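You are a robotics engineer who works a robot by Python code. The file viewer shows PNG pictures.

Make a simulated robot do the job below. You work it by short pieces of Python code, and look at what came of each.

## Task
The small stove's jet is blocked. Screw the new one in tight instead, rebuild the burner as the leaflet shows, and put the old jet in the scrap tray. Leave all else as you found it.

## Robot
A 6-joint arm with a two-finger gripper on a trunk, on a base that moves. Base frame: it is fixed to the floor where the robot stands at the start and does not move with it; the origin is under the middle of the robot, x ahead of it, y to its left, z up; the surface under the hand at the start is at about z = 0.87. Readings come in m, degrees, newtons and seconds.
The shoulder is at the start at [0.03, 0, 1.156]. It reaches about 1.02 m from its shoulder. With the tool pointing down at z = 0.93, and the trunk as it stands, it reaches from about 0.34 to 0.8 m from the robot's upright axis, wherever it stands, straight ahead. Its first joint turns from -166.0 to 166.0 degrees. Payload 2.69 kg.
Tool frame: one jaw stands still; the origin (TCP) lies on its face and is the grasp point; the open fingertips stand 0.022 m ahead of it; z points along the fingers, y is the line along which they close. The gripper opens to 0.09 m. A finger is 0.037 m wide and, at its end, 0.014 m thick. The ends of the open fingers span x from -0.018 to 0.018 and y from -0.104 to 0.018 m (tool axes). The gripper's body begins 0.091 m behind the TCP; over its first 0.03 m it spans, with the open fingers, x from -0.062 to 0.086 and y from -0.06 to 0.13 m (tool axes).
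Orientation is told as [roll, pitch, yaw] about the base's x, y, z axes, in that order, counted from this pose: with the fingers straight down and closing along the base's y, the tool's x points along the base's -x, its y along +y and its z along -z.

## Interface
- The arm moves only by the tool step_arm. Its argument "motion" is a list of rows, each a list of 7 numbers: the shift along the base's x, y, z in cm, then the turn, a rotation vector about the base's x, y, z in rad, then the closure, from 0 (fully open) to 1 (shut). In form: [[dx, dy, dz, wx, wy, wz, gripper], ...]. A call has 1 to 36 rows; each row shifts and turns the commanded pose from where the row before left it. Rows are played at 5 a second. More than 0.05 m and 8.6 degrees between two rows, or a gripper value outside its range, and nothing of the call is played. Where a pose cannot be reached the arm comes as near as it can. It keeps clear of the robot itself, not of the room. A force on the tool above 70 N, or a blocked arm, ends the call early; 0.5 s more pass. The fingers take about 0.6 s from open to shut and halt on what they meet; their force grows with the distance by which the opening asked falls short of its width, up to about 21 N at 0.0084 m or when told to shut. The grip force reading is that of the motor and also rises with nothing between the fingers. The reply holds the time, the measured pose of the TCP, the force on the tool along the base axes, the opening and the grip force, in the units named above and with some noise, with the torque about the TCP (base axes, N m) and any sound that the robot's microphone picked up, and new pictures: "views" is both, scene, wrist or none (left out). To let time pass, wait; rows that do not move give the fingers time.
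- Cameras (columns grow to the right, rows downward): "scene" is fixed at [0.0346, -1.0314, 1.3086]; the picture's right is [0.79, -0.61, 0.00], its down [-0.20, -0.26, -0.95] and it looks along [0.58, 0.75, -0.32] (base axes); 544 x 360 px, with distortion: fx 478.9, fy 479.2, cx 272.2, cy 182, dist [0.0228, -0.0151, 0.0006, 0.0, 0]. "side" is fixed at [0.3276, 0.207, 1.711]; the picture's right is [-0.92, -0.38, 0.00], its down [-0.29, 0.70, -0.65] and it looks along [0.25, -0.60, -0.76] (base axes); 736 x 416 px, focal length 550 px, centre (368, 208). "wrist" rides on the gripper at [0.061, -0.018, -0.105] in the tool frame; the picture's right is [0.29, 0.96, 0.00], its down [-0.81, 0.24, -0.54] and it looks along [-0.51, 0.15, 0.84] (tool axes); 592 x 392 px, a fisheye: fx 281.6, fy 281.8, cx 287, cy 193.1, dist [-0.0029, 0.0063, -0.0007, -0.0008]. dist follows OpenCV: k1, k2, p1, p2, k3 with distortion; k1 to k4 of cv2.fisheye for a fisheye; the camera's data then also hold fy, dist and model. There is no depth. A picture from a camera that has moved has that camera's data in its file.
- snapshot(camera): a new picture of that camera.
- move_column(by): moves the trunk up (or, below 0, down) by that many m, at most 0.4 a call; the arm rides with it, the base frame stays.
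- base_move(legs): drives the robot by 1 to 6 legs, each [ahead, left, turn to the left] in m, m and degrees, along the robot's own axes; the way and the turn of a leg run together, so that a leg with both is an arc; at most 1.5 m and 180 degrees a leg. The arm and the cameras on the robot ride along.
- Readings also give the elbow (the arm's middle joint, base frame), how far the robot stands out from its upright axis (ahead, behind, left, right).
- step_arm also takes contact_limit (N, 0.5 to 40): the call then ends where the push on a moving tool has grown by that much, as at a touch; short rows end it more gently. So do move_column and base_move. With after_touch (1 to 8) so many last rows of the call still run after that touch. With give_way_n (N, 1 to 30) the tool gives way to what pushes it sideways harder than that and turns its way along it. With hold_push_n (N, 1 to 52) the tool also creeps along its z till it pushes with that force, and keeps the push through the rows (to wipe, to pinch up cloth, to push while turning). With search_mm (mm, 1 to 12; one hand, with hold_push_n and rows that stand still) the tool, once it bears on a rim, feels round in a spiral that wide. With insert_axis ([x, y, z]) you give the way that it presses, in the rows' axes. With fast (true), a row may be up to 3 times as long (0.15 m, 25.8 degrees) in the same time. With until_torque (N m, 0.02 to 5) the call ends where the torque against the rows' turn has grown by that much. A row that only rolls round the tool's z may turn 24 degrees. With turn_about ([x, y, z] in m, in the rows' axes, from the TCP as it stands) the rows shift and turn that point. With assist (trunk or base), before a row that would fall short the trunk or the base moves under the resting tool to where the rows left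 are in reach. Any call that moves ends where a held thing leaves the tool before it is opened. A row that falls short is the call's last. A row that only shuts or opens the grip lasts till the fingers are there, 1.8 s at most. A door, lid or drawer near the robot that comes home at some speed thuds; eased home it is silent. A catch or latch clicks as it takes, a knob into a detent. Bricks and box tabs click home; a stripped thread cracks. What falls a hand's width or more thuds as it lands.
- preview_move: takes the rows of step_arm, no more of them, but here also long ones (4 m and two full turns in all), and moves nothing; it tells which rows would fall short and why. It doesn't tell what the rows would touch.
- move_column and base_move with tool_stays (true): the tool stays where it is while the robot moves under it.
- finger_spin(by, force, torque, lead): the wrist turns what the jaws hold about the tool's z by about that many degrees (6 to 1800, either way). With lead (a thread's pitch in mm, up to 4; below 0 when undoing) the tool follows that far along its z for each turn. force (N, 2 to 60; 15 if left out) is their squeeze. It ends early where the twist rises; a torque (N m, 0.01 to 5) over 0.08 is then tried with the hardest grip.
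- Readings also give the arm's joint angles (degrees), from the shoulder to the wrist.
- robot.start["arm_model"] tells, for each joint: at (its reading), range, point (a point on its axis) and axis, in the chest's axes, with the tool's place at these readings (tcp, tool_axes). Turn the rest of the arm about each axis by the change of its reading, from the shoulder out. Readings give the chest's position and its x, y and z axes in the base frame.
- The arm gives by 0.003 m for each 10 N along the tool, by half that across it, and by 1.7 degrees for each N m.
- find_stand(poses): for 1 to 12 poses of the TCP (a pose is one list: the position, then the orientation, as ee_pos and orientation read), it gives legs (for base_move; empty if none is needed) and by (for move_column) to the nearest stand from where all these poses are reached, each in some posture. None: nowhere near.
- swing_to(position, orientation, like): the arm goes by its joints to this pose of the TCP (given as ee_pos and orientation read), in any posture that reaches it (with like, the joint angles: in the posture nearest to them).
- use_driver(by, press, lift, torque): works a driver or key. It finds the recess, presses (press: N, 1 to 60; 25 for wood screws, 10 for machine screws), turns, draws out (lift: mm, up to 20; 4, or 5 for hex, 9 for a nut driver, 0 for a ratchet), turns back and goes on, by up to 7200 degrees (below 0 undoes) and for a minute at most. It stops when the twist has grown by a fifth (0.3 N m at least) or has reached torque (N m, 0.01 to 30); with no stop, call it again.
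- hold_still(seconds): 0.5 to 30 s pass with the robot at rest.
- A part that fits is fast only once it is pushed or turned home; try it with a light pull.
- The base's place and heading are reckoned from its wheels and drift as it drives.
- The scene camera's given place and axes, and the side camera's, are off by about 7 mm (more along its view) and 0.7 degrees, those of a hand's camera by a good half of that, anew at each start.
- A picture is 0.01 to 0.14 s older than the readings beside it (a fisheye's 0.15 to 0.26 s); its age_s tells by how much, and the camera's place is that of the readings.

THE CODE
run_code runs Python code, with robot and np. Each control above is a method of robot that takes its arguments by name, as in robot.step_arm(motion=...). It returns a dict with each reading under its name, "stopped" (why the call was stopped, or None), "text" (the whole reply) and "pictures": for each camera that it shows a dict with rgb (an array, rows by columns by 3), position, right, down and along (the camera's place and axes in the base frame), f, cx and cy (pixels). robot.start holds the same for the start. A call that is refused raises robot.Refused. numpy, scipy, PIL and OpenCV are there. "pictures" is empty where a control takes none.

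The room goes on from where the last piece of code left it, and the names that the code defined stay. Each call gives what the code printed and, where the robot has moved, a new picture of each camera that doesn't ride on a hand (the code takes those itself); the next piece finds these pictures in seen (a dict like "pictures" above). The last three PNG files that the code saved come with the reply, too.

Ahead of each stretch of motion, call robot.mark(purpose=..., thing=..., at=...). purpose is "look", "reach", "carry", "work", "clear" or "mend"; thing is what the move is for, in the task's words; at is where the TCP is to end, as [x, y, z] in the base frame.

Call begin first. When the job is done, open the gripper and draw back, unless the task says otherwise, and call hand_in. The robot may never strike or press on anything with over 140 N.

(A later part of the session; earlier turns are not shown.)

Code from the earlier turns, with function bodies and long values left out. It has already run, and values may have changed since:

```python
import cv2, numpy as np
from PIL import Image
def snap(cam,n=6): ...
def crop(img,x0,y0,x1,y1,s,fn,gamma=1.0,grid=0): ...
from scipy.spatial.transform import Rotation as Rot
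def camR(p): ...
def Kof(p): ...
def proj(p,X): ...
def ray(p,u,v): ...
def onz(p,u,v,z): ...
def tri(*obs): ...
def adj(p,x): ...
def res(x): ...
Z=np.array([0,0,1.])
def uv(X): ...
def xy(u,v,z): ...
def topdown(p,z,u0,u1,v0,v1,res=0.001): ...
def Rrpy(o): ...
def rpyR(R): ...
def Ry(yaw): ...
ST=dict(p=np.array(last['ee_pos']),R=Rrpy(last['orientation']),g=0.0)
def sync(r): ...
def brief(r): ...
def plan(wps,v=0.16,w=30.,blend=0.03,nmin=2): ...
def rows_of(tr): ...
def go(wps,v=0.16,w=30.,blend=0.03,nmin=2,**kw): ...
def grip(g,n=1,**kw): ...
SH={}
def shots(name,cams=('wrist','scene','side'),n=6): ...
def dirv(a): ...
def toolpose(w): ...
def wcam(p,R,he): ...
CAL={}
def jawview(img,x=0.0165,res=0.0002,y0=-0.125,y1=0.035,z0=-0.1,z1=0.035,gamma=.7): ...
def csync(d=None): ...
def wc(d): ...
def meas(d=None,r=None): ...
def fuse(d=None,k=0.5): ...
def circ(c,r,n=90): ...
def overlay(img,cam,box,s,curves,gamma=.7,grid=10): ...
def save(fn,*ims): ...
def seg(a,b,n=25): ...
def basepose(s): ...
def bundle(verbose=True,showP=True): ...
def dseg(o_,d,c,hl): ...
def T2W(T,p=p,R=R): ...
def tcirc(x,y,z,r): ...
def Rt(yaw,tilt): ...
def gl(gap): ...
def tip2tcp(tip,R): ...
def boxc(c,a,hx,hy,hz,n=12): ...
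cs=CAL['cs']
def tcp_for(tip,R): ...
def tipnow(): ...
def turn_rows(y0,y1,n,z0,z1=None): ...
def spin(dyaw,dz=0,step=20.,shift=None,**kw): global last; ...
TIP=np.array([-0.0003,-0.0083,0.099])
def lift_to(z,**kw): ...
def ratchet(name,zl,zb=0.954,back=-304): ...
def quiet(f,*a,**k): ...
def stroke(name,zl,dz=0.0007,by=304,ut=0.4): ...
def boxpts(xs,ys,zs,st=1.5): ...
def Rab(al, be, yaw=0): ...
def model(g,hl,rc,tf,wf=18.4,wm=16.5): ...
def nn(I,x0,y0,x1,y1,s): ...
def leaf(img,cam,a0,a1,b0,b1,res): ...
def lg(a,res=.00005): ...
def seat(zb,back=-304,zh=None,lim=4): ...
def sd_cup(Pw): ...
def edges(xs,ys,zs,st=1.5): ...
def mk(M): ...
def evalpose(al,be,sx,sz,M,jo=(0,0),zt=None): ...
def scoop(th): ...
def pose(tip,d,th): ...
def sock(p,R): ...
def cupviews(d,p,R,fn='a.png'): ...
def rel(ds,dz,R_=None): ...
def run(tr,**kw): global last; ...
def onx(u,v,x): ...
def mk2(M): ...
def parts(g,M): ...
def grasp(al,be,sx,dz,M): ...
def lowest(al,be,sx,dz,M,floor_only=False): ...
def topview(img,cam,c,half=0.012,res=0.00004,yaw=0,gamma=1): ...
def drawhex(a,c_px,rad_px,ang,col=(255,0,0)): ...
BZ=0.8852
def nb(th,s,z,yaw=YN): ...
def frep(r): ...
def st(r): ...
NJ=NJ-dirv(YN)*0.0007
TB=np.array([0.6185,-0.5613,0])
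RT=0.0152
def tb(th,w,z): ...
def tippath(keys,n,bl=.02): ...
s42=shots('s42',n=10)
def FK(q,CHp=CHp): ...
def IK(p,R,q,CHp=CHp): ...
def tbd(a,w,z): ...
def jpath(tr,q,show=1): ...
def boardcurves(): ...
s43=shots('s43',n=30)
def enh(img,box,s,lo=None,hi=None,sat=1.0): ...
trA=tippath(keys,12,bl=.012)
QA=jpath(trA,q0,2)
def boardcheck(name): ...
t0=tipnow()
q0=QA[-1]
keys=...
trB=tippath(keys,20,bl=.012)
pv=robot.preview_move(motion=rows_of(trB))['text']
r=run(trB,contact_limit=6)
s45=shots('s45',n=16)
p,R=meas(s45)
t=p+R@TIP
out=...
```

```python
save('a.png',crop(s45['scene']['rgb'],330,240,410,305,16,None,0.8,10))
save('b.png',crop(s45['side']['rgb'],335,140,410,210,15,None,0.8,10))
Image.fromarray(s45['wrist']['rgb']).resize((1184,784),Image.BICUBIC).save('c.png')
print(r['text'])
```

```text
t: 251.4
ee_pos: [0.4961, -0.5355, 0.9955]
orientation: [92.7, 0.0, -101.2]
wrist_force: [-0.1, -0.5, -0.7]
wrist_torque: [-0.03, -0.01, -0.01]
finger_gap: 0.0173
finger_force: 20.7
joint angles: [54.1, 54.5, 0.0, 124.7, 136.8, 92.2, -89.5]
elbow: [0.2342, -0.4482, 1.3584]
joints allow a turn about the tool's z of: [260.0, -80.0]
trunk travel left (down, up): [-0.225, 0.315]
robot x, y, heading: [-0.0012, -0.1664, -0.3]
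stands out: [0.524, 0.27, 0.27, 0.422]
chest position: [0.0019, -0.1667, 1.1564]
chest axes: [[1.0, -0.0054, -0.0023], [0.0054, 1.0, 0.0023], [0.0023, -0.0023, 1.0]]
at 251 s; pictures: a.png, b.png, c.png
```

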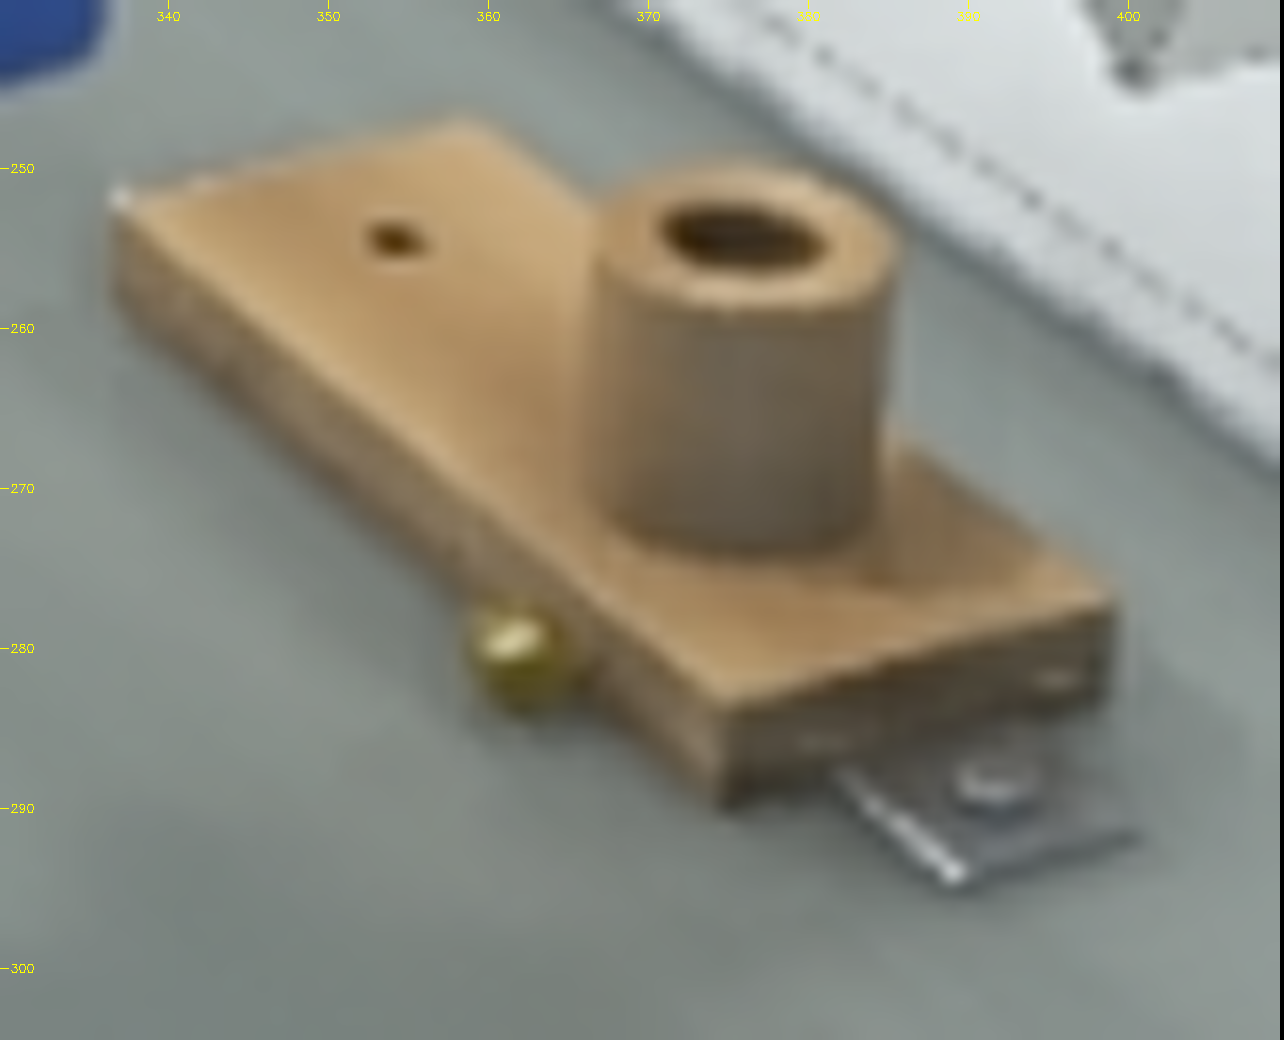

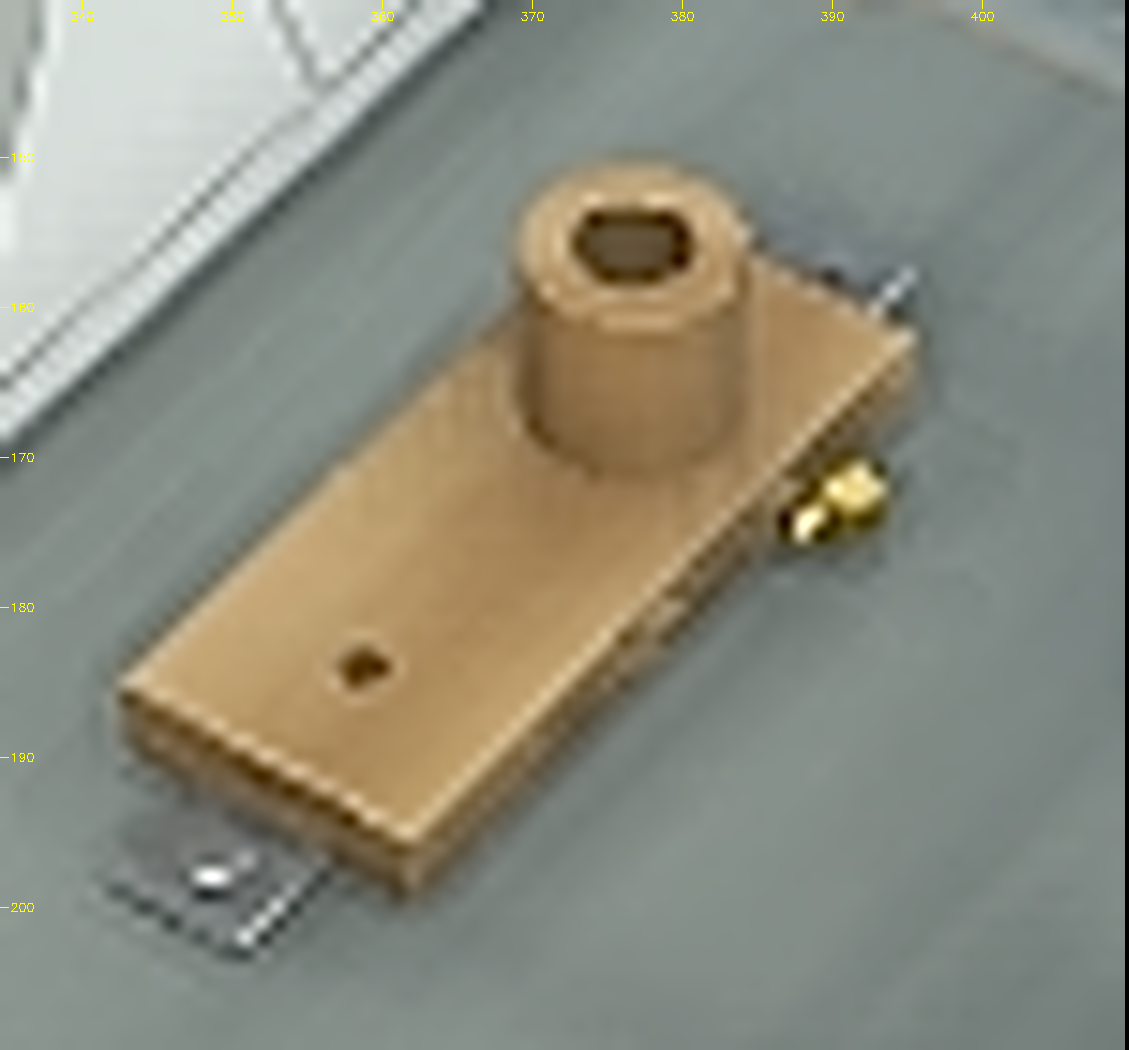

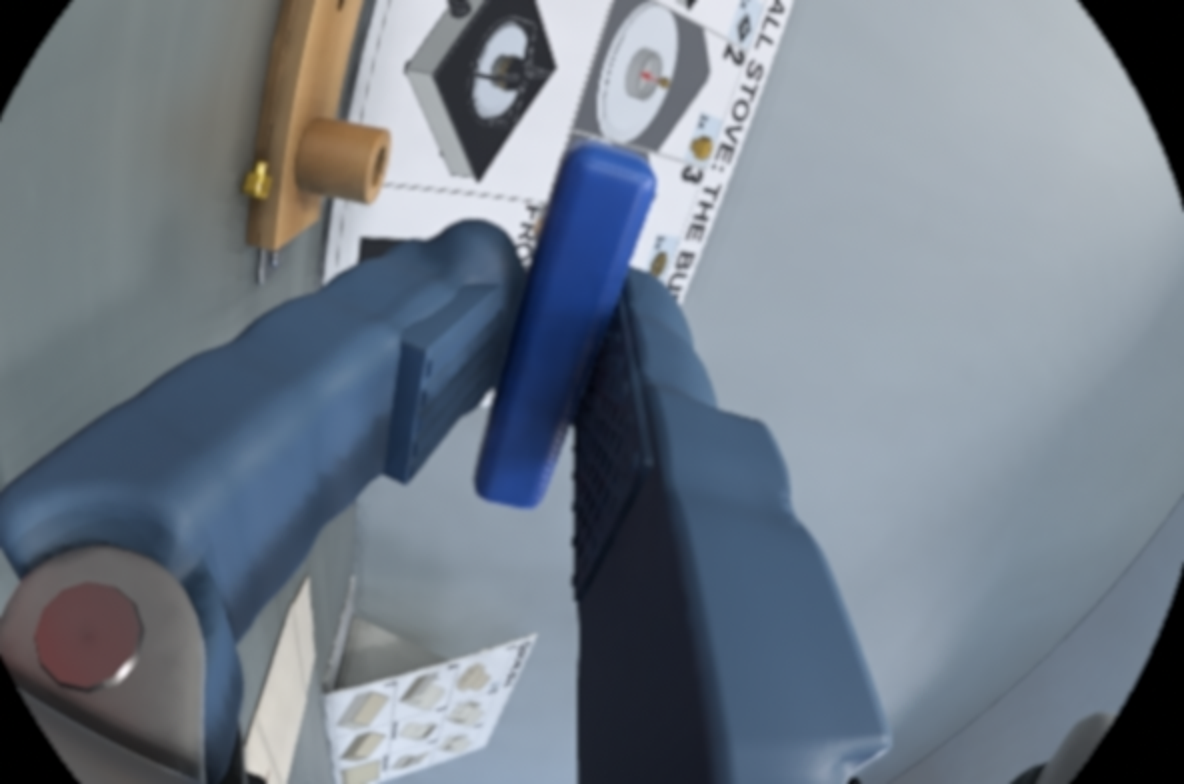

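```python
ims=[]
for k,d in SH.items():
    if 'scene' in d:
        a=np.ascontiguousarray(d['scene']['rgb'][60:330,130:420]); a=cv2.resize(a,None,fx=.66,fy=.66,interpolation=cv2.INTER_AREA)
        g=d['r']['finger_gap'] if d.get('r') else -1
        cv2.putText(a,'%s g%.0f'%(k,g*1000),(2,14),0,.5,(255,255,0),1); ims.append(a)
while len(ims)%9: ims.append(ims[0]*0)
Image.fromarray(np.vstack([np.hstack(ims[i:i+9]) for i in range(0,len(ims),9)])).save('a.png')
for k,d in SH.items():
    if d.get('r'): print(k,d['r']['t'],d['r']['ee_pos'],d['r']['orientation'],d['r']['finger_gap'],d['r']['wrist_force'])
save('b.png',crop(s45['scene']['rgb'],250,190,380,290,7,None,0.6,10),crop(s45['side']['rgb'],380,115,490,215,7,None,0.7,10))
```

```text
s1 1.8 [0.2721, -0.4928, 1.2127] [0.2, 0.2, -0.2] 0.0901 [0.0, -0.6, -0.3]
s2 7.0 [0.4875, -0.1392, 1.0737] [-0.5, 0.1, 31.1] 0.0546 [0.3, -0.4, -0.2]
s0 0.0 [0.2735, -0.3267, 1.2151] [0.0, 0.1, 0.0] 0.0901 [1.1, -0.4, 0.1]
s3 9.1 [0.4883, -0.1447, 1.0265] [-0.2, -0.4, 31.3] 0.0252 [-3.6, 2.0, 56.2]
s4 12.4 [0.4849, -0.1402, 1.0056] [0.2, -0.3, 31.4] 0.0252 [0.4, 0.0, 0.7]
s5 13.6 [0.4858, -0.142, 1.0035] [0.3, -0.2, 31.3] 0.0059 [-1.1, -0.6, 0.6]
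s6 15.4 [0.4873, -0.1425, 1.0683] [0.2, 0.3, 31.4] 0.0059 [0.0, 0.1, -4.1]
s7 22.7 [0.3252, -0.6389, 0.9244] [0.1, -0.2, 31.3] 0.0057 [-0.5, 0.1, -2.4]
s8 29.9 [0.5102, -0.1071, 1.0332] [9.1, -0.2, 62.0] 0.0677 [-0.3, 0.7, 1.0]
s9 31.9 [0.5118, -0.1057, 1.0069] [8.9, 0.0, 62.0] 0.0624 [0.5, -0.5, -0.9]
s10 33.8 [0.5124, -0.1076, 1.0069] [9.8, 0.0, 62.3] 0.0514 [0.5, -0.5, 0.9]
s11 35.2 [0.5131, -0.1069, 1.0309] [10.1, 0.2, 62.3] 0.0514 [-0.6, 0.0, -1.0]
s12 41.5 [0.3878, -0.2939, 0.8988] [10.1, 0.1, 62.3] 0.0514 [0.2, -0.8, -1.0]
s13 42.6 [0.3876, -0.2946, 0.8987] [10.1, 0.1, 62.3] 0.0514 [-0.9, -0.2, -1.5]
s14 48.3 [0.508, -0.1048, 1.0149] [9.9, 0.2, 61.9] 0.07 [0.0, 0.3, -0.3]
s15 51.4 [0.511, -0.1069, 0.9953] [10.1, 0.0, 61.8] 0.0557 [0.7, -0.9, 1.1]
s16 53.1 [0.5103, -0.1058, 1.0303] [10.2, 0.0, 61.8] 0.0557 [-0.6, 0.2, -1.9]
s17 59.4 [0.5231, -0.3258, 0.9008] [10.1, 0.1, 61.8] 0.0557 [0.1, 0.0, -2.0]
s18 64.5 [0.6045, -0.5611, 1.0284] [0.2, -0.1, 76.4] 0.0494 [0.9, 0.3, 0.1]
s19 67.0 [0.6068, -0.5574, 0.9847] [0.1, 0.0, 76.4] 0.0355 [-0.3, 0.5, -0.1]
s20 68.9 [0.6114, -0.5577, 0.9831] [0.2, 0.0, 76.5] 0.0173 [-0.7, -0.1, -0.9]
s21 71.9 [0.6099, -0.5567, 1.0437] [0.1, 0.0, 76.5] 0.0173 [0.3, -0.2, -1.5]
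s22 77.2 [0.5277, -0.1163, 1.0757] [-0.2, 0.2, 84.6] 0.0173 [-0.1, 0.3, -1.4]
s23 104.0 [0.5335, -0.1182, 1.0569] [4.6, -0.5, -37.8] 0.0173 [1.8, 0.5, -0.7]
s24 107.4 [0.5379, -0.111, 1.056] [0.3, -0.1, -23.1] 0.0173 [2.8, 0.7, 2.2]
s25 109.7 [0.5324, -0.112, 1.0554] [0.0, 0.2, 18.0] 0.0173 [0.7, -0.5, 1.2]
s26 114.1 [0.533, -0.1281, 1.0682] [0.0, 0.0, 167.9] 0.0173 [0.0, 0.6, -0.8]
s27 117.7 [0.5419, -0.123, 1.0696] [0.0, -0.3, -135.7] 0.0173 [0.4, -0.1, -1.1]
c2a 125.0 [0.5318, -0.1272, 1.0703] [0.2, -0.2, 167.8] 0.0173 [-0.2, -0.3, -0.5]
s28 135.8 [0.5325, -0.1284, 1.0731] [0.1, -0.2, 167.8] 0.0173 [-0.8, -0.1, -0.6]
k4 146.3 [0.5312, -0.1261, 1.0739] [0.0, 0.1, 167.7] 0.0173 [1.3, 0.6, -0.4]
k5 157.1 [0.5352, -0.1286, 1.0753] [0.3, -0.2, 167.9] 0.0173 [-0.3, -0.1, -0.3]
k6 167.9 [0.5331, -0.1275, 1.0756] [0.0, 0.0, 167.8] 0.0173 [-1.3, 0.5, -0.5]
k7 178.7 [0.5353, -0.1255, 1.0772] [-0.1, -0.3, 167.7] 0.0173 [0.1, 1.1, -0.2]
s29 180.0 [0.5299, -0.1419, 1.086] [0.1, 0.1, 167.7] 0.0173 [0.0, 0.7, 0.3]
k8 191.0 [0.5343, -0.1258, 1.0811] [0.1, 0.0, 167.9] 0.0173 [-0.3, -0.3, -1.0]
s30 197.6 [0.5286, -0.1337, 1.0559] [15.6, -0.3, -16.2] 0.0173 [0.1, -0.3, -1.9]
s31 200.3 [0.5292, -0.1332, 1.0609] [16.2, 0.2, -16.2] 0.0173 [0.0, -0.3, -0.9]
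s32 202.8 [0.5248, -0.1575, 1.0477] [35.3, 0.3, -15.8] 0.0173 [0.6, 0.1, -0.7]
s33 206.6 [0.5151, -0.1822, 1.0183] [62.3, -0.1, -16.0] 0.0173 [-0.7, -0.2, -0.2]
s34 211.1 [0.5121, -0.2011, 1.0248] [92.9, 0.2, -16.0] 0.0173 [-0.9, -0.2, -1.3]
s35 220.5 [0.3813, -0.4534, 0.9756] [34.9, -0.2, -70.0] 0.0173 [-0.1, -0.1, -1.3]
s36 223.1 [0.4362, -0.4314, 0.9909] [0.0, -0.1, -69.8] 0.0173 [0.5, -0.4, -0.6]
s37 226.7 [0.6468, -0.5153, 1.0099] [0.0, 0.0, -138.9] 0.0173 [0.1, -0.4, -0.6]
s38 230.3 [0.6353, -0.5088, 0.9844] [-0.1, 0.0, -164.2] 0.0173 [-0.2, 0.7, -0.3]
s39 234.0 [0.6231, -0.4884, 0.9846] [14.6, 0.3, -138.9] 0.0173 [-0.7, 3.3, 1.7]
s40 235.7 [0.6241, -0.49, 0.9905] [15.3, 0.0, -138.9] 0.0173 [-0.3, -0.3, -0.2]
s41 239.6 [0.5773, -0.501, 0.9804] [32.4, -0.1, -138.6] 0.0173 [0.0, -0.2, -0.5]
s42 239.6 [0.5773, -0.501, 0.9804] [32.4, -0.1, -138.6] 0.0173 [0.0, -0.2, -0.5]
s43 243.8 [0.5527, -0.5376, 0.9773] [32.9, 0.1, -98.2] 0.0173 [-0.2, -0.5, -1.3]
s44 246.6 [0.523, -0.5423, 0.9608] [53.0, -0.1, -100.1] 0.0173 [-2.5, 0.7, -0.9]
s45 251.4 [0.4961, -0.5355, 0.9955] [92.7, 0.0, -101.2] 0.0173 [-0.1, -0.5, -0.7]
at 251 s; pictures: a.png, b.png
```

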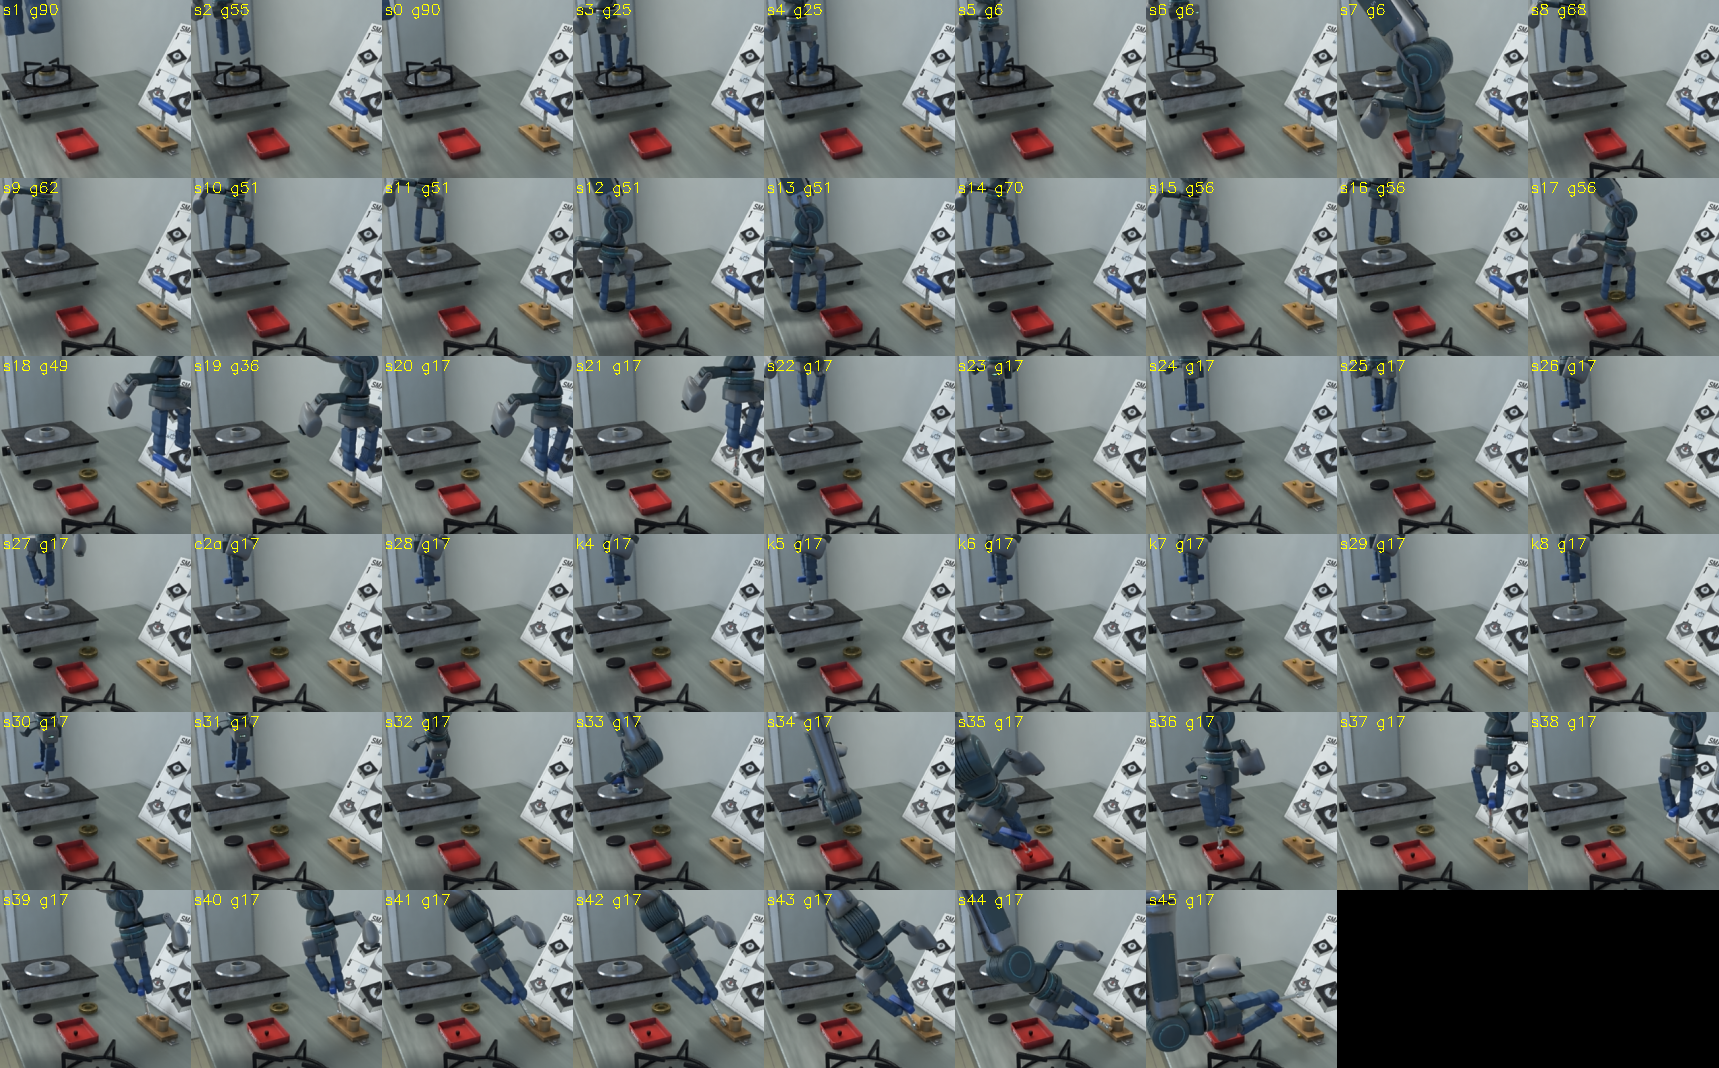

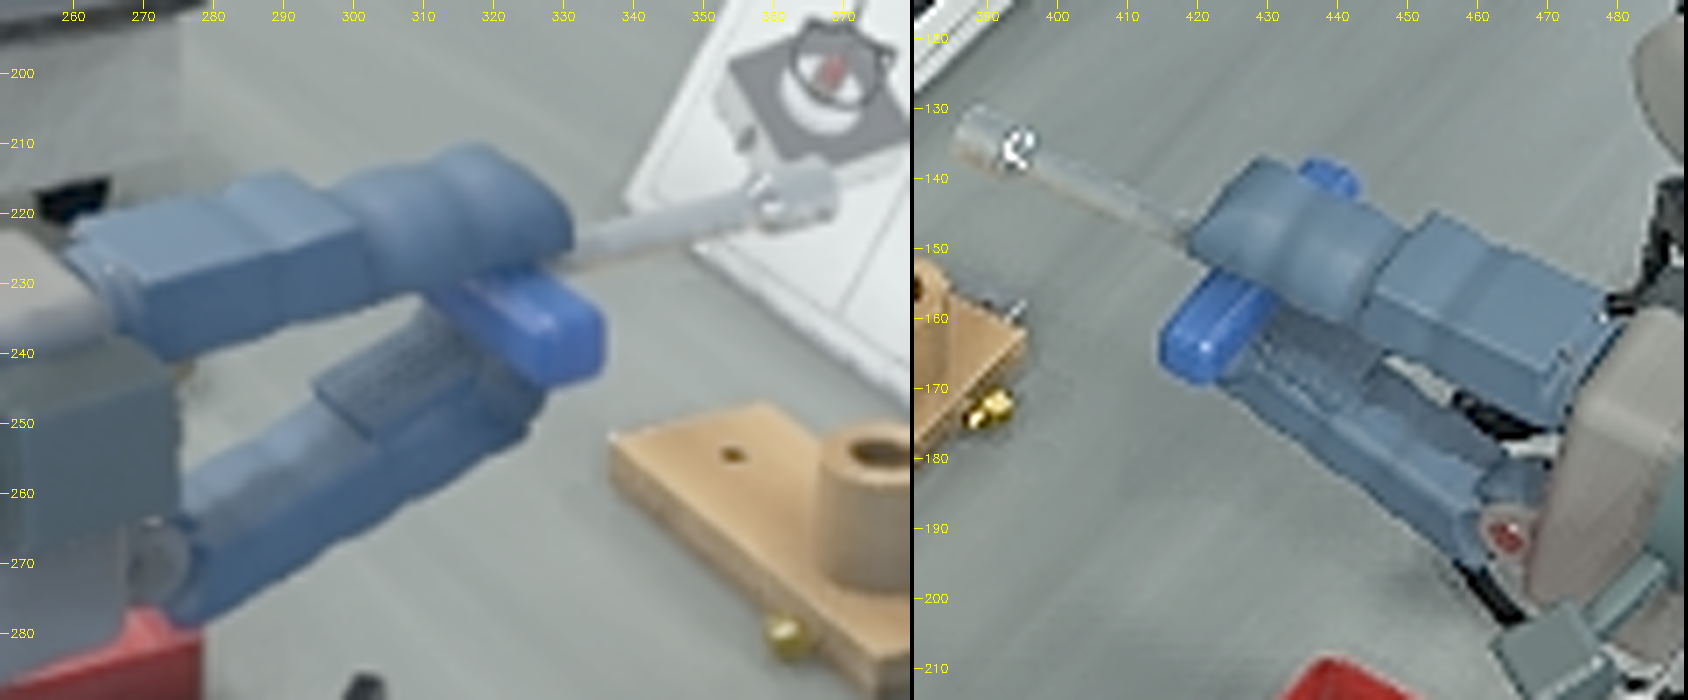

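```python
save('a.png',crop(SH['s4']['wrist']['rgb'],170,70,400,300,3.5,None,0.55,20),crop(SH['s6']['wrist']['rgb'],170,70,400,300,3.5,None,0.55,20))
def zoomat(s,c,P,h,sc,g=0.6,curves=[]):
    q=proj(cs[c],P)[0].astype(int); x0=max(q[0]-h,0); y0=max(q[1]-h,0)
    return overlay(SH[s][c]['rgb'],cs[c],(x0,y0,x0+2*h,y0+2*h),sc,curves,g)
def fixedbox(p,R,y1=0.014):
    c=[[-.018,0,.022],[.018,0,.022],[.018,y1,.022],[-.018,y1,.022]]; c=np.array(c)
    L=[seg(c[i],c[(i+1)%4]) for i in range(4)]+[seg(c[i],c[i]-[0,0,.03]) for i in range(4)]
    return [np.vstack(L)@R.T+p]
ims=[]
for s in ['s2','s6','s7','s27']:
    p,R=meas(SH[s]); ims.append(zoomat(s,'scene',p,28,7,0.55,fixedbox(p,R)))
ims2=[]
for s in ['s8','s14','s37','s41']:
    p,R=meas(SH[s]); ims2.append(zoomat(s,'scene',p,28,7,0.55,fixedbox(p,R)))
save('b.png',*ims); save('c.png',*ims2)
```

```text
at 251 s; pictures: a.png, b.png, c.png
```

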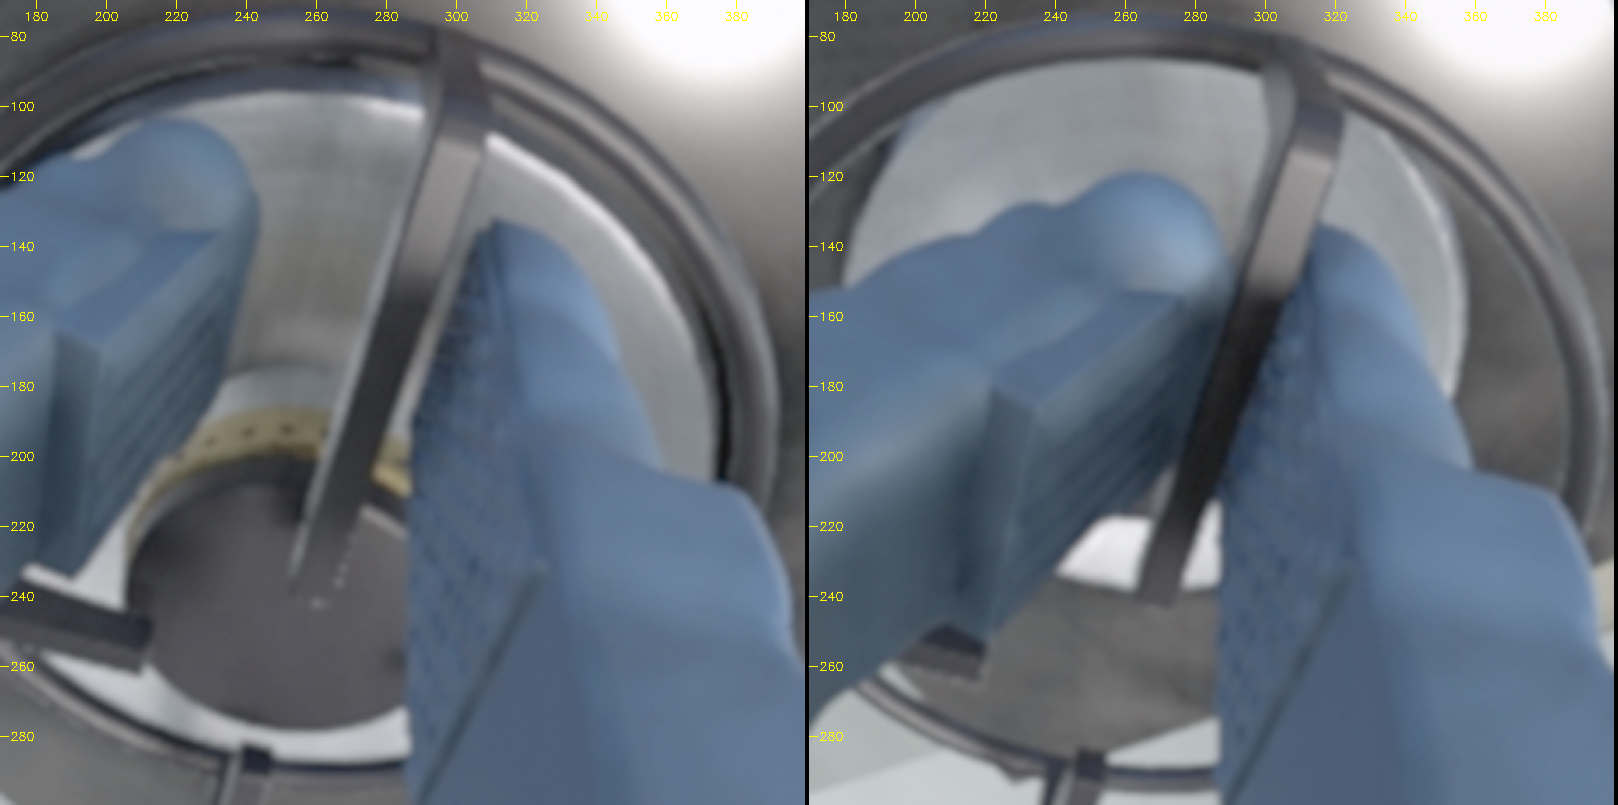

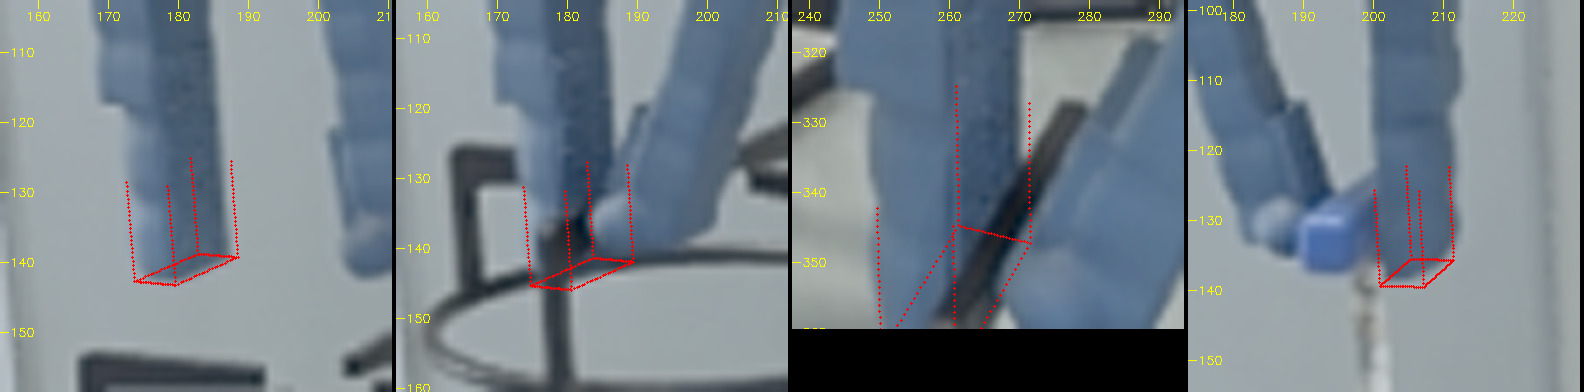

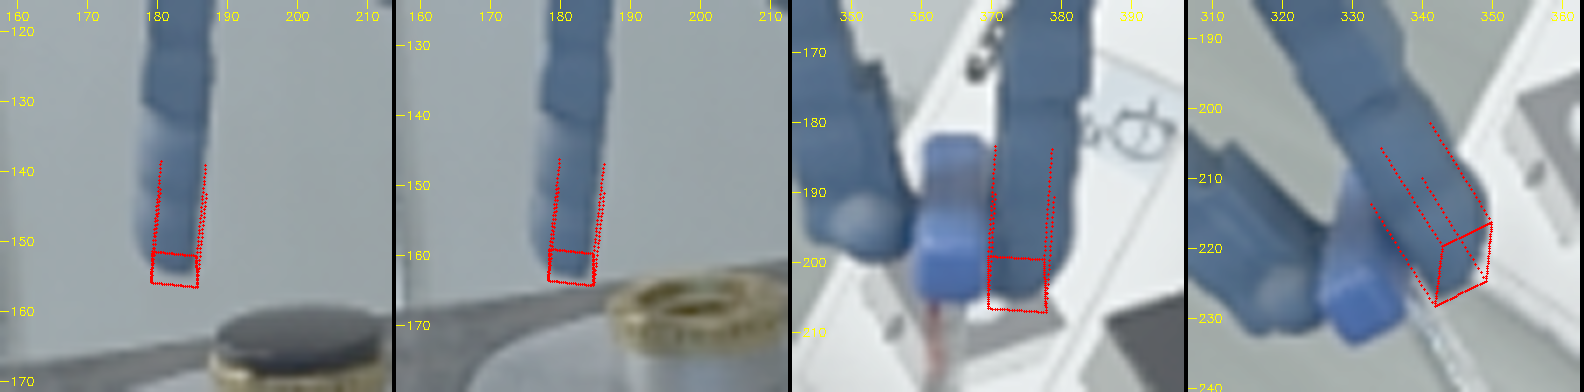

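```python
def rect(s,c,xpl,yr=(-0.09,0.03),zr=(-0.05,0.035),res=0.0002,g=0.55,pr=None):
    d=SH[s]; p,R=meas(d) if pr is None else pr
    ys=np.arange(yr[0],yr[1],res); zs=np.arange(zr[0],zr[1],res); Y,Zz=np.meshgrid(ys,zs)
    P=np.stack([np.full(Y.size,xpl),Y.ravel(),Zz.ravel()],1)@R.T+p
    cam=cs[c] if c!='wrist' else wcam(p,R,CAL['he'])
    q=proj(cam,P).astype(np.float32); a=cv2.remap(d[c]['rgb'],q[:,0].reshape(Y.shape),q[:,1].reshape(Y.shape),cv2.INTER_CUBIC)
    a=np.ascontiguousarray((255*(a/255.)**g).astype(np.uint8))
    for y in np.arange(np.ceil(yr[0]*100)/100,yr[1],0.01):
        for z in np.arange(np.ceil(zr[0]*100)/100,zr[1],0.01):
            cv2.circle(a,(int((y-yr[0])/res),int((z-zr[0])/res)),3 if abs(y)<1e-6 and abs(z)<1e-6 else 1,(255,0,0),-1)
    v=R.T@(cam['position']-p); v/=np.linalg.norm(v)
    cv2.putText(a,'%s %s x%.0f g%.0f view %s'%(s,c,xpl*1000,d['r']['finger_gap']*1000,np.round(v,2)),(2,14),0,.45,(255,255,0),1)
    return a
def near(s,c): 
    p,R=meas(SH[s]); return np.sign((R.T@(cs[c]['position']-p))[0])
save('a.png',*[rect(s,'scene',near(s,'scene')*0.014,(-0.095,0.03),res=.00024) for s in ['s8','s14','s11']])
save('b.png',*[rect(s,'scene',near(s,'scene')*0.014,(-0.055,0.03)) for s in ['s37','s41','s27','s22']])
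save('c.png',*[rect(s,'scene',near(s,'scene')*0.014,(-0.055,0.03)) for s in ['s6','s7','s21','s39']])
```

```text
at 251 s; pictures: a.png, b.png, c.png
```

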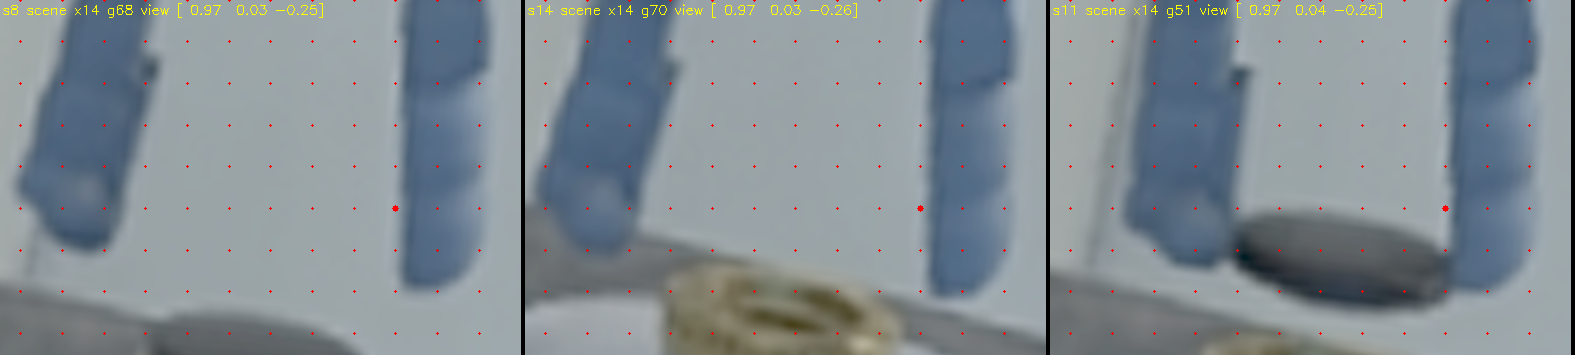

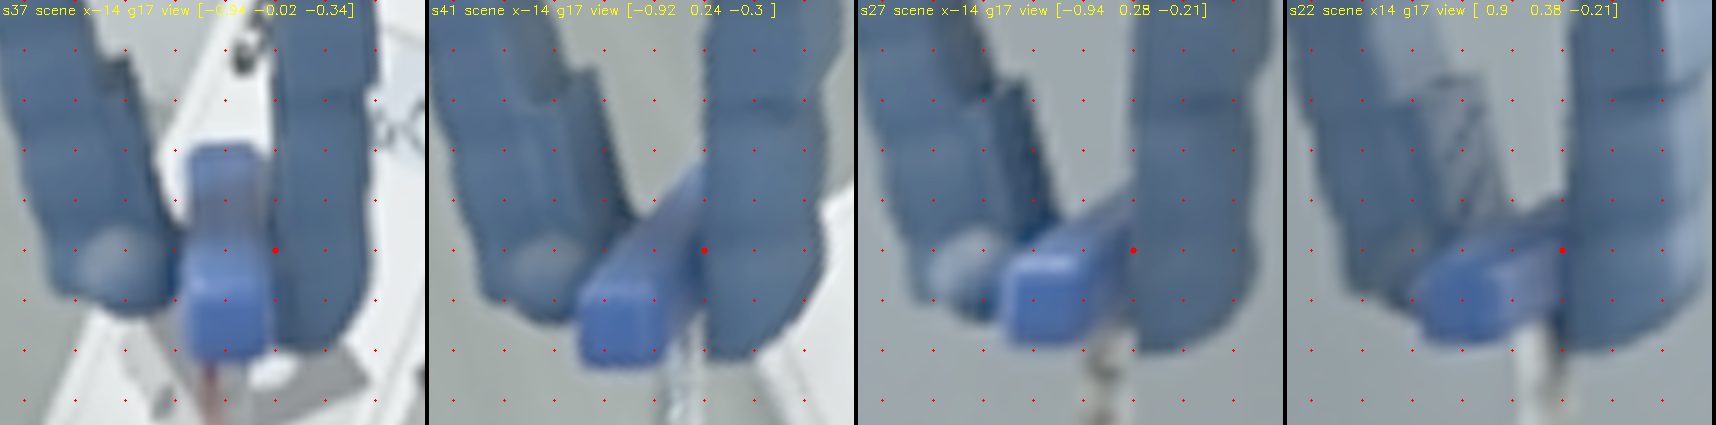

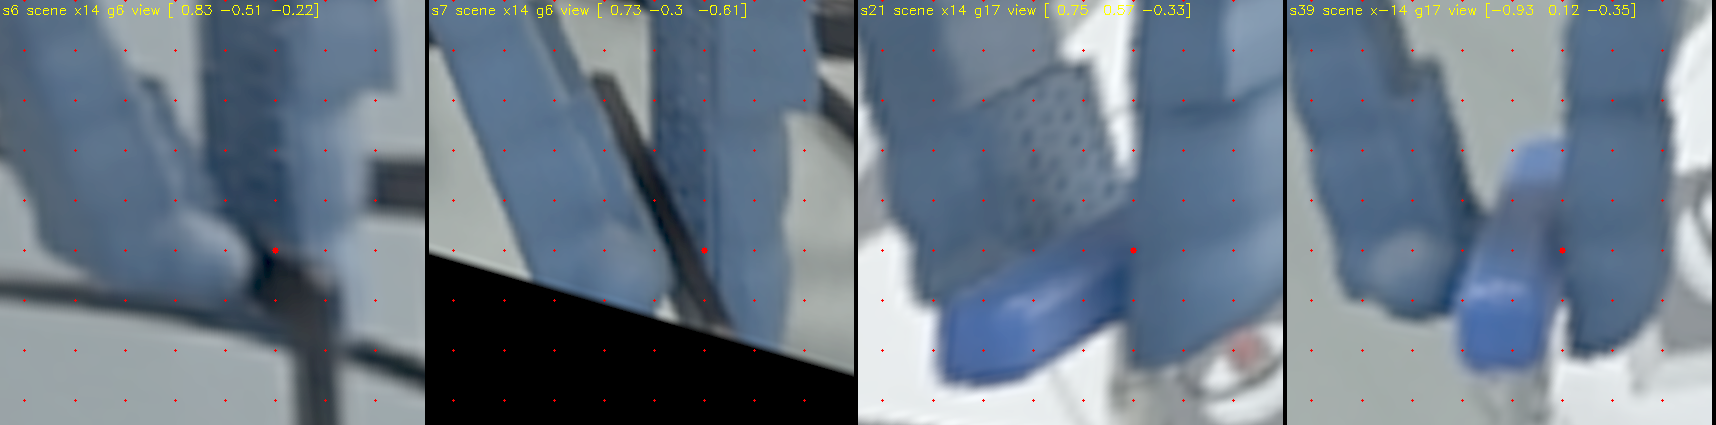

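```python
s45=shots('s45',n=40)
p45,R45=meas(s45); wc45=wcam(p45,R45,CAL['he'])
save('a.png',crop(s45['wrist']['rgb'],112,72,148,108,16,None,0.8,5),crop(s45['side']['rgb'],380,163,400,183,29,None,0.8,5),crop(s45['scene']['rgb'],352,270,372,290,29,None,0.8,5))
ims=[]
for s in ['s0','s21','s36','s37']:
    ims.append(zoomat(s,'scene',NJ+Z*(BZ+.004),12,16,0.8))
ims2=[]
for s in ['s0','s21','s36','s37']:
    ims2.append(zoomat(s,'side',NJ+Z*(BZ+.004),12,16,0.8))
Image.fromarray(np.vstack([np.hstack(ims),np.hstack(ims2)])).save('b.png')
ims=[]
for s,c in [('s34','scene'),('s34','side'),('s35','scene'),('s35','side'),('s33','scene'),('s33','side'),('s40','scene'),('s39','scene')]:
    p,R=meas(SH[s]); ims.append(zoomat(s,c,p+R@TIP,14,14,0.7))
Image.fromarray(np.vstack([np.hstack(ims[:4]),np.hstack(ims[4:])])).save('c.png')
```

```text
at 251 s; pictures: a.png, b.png, c.png
```

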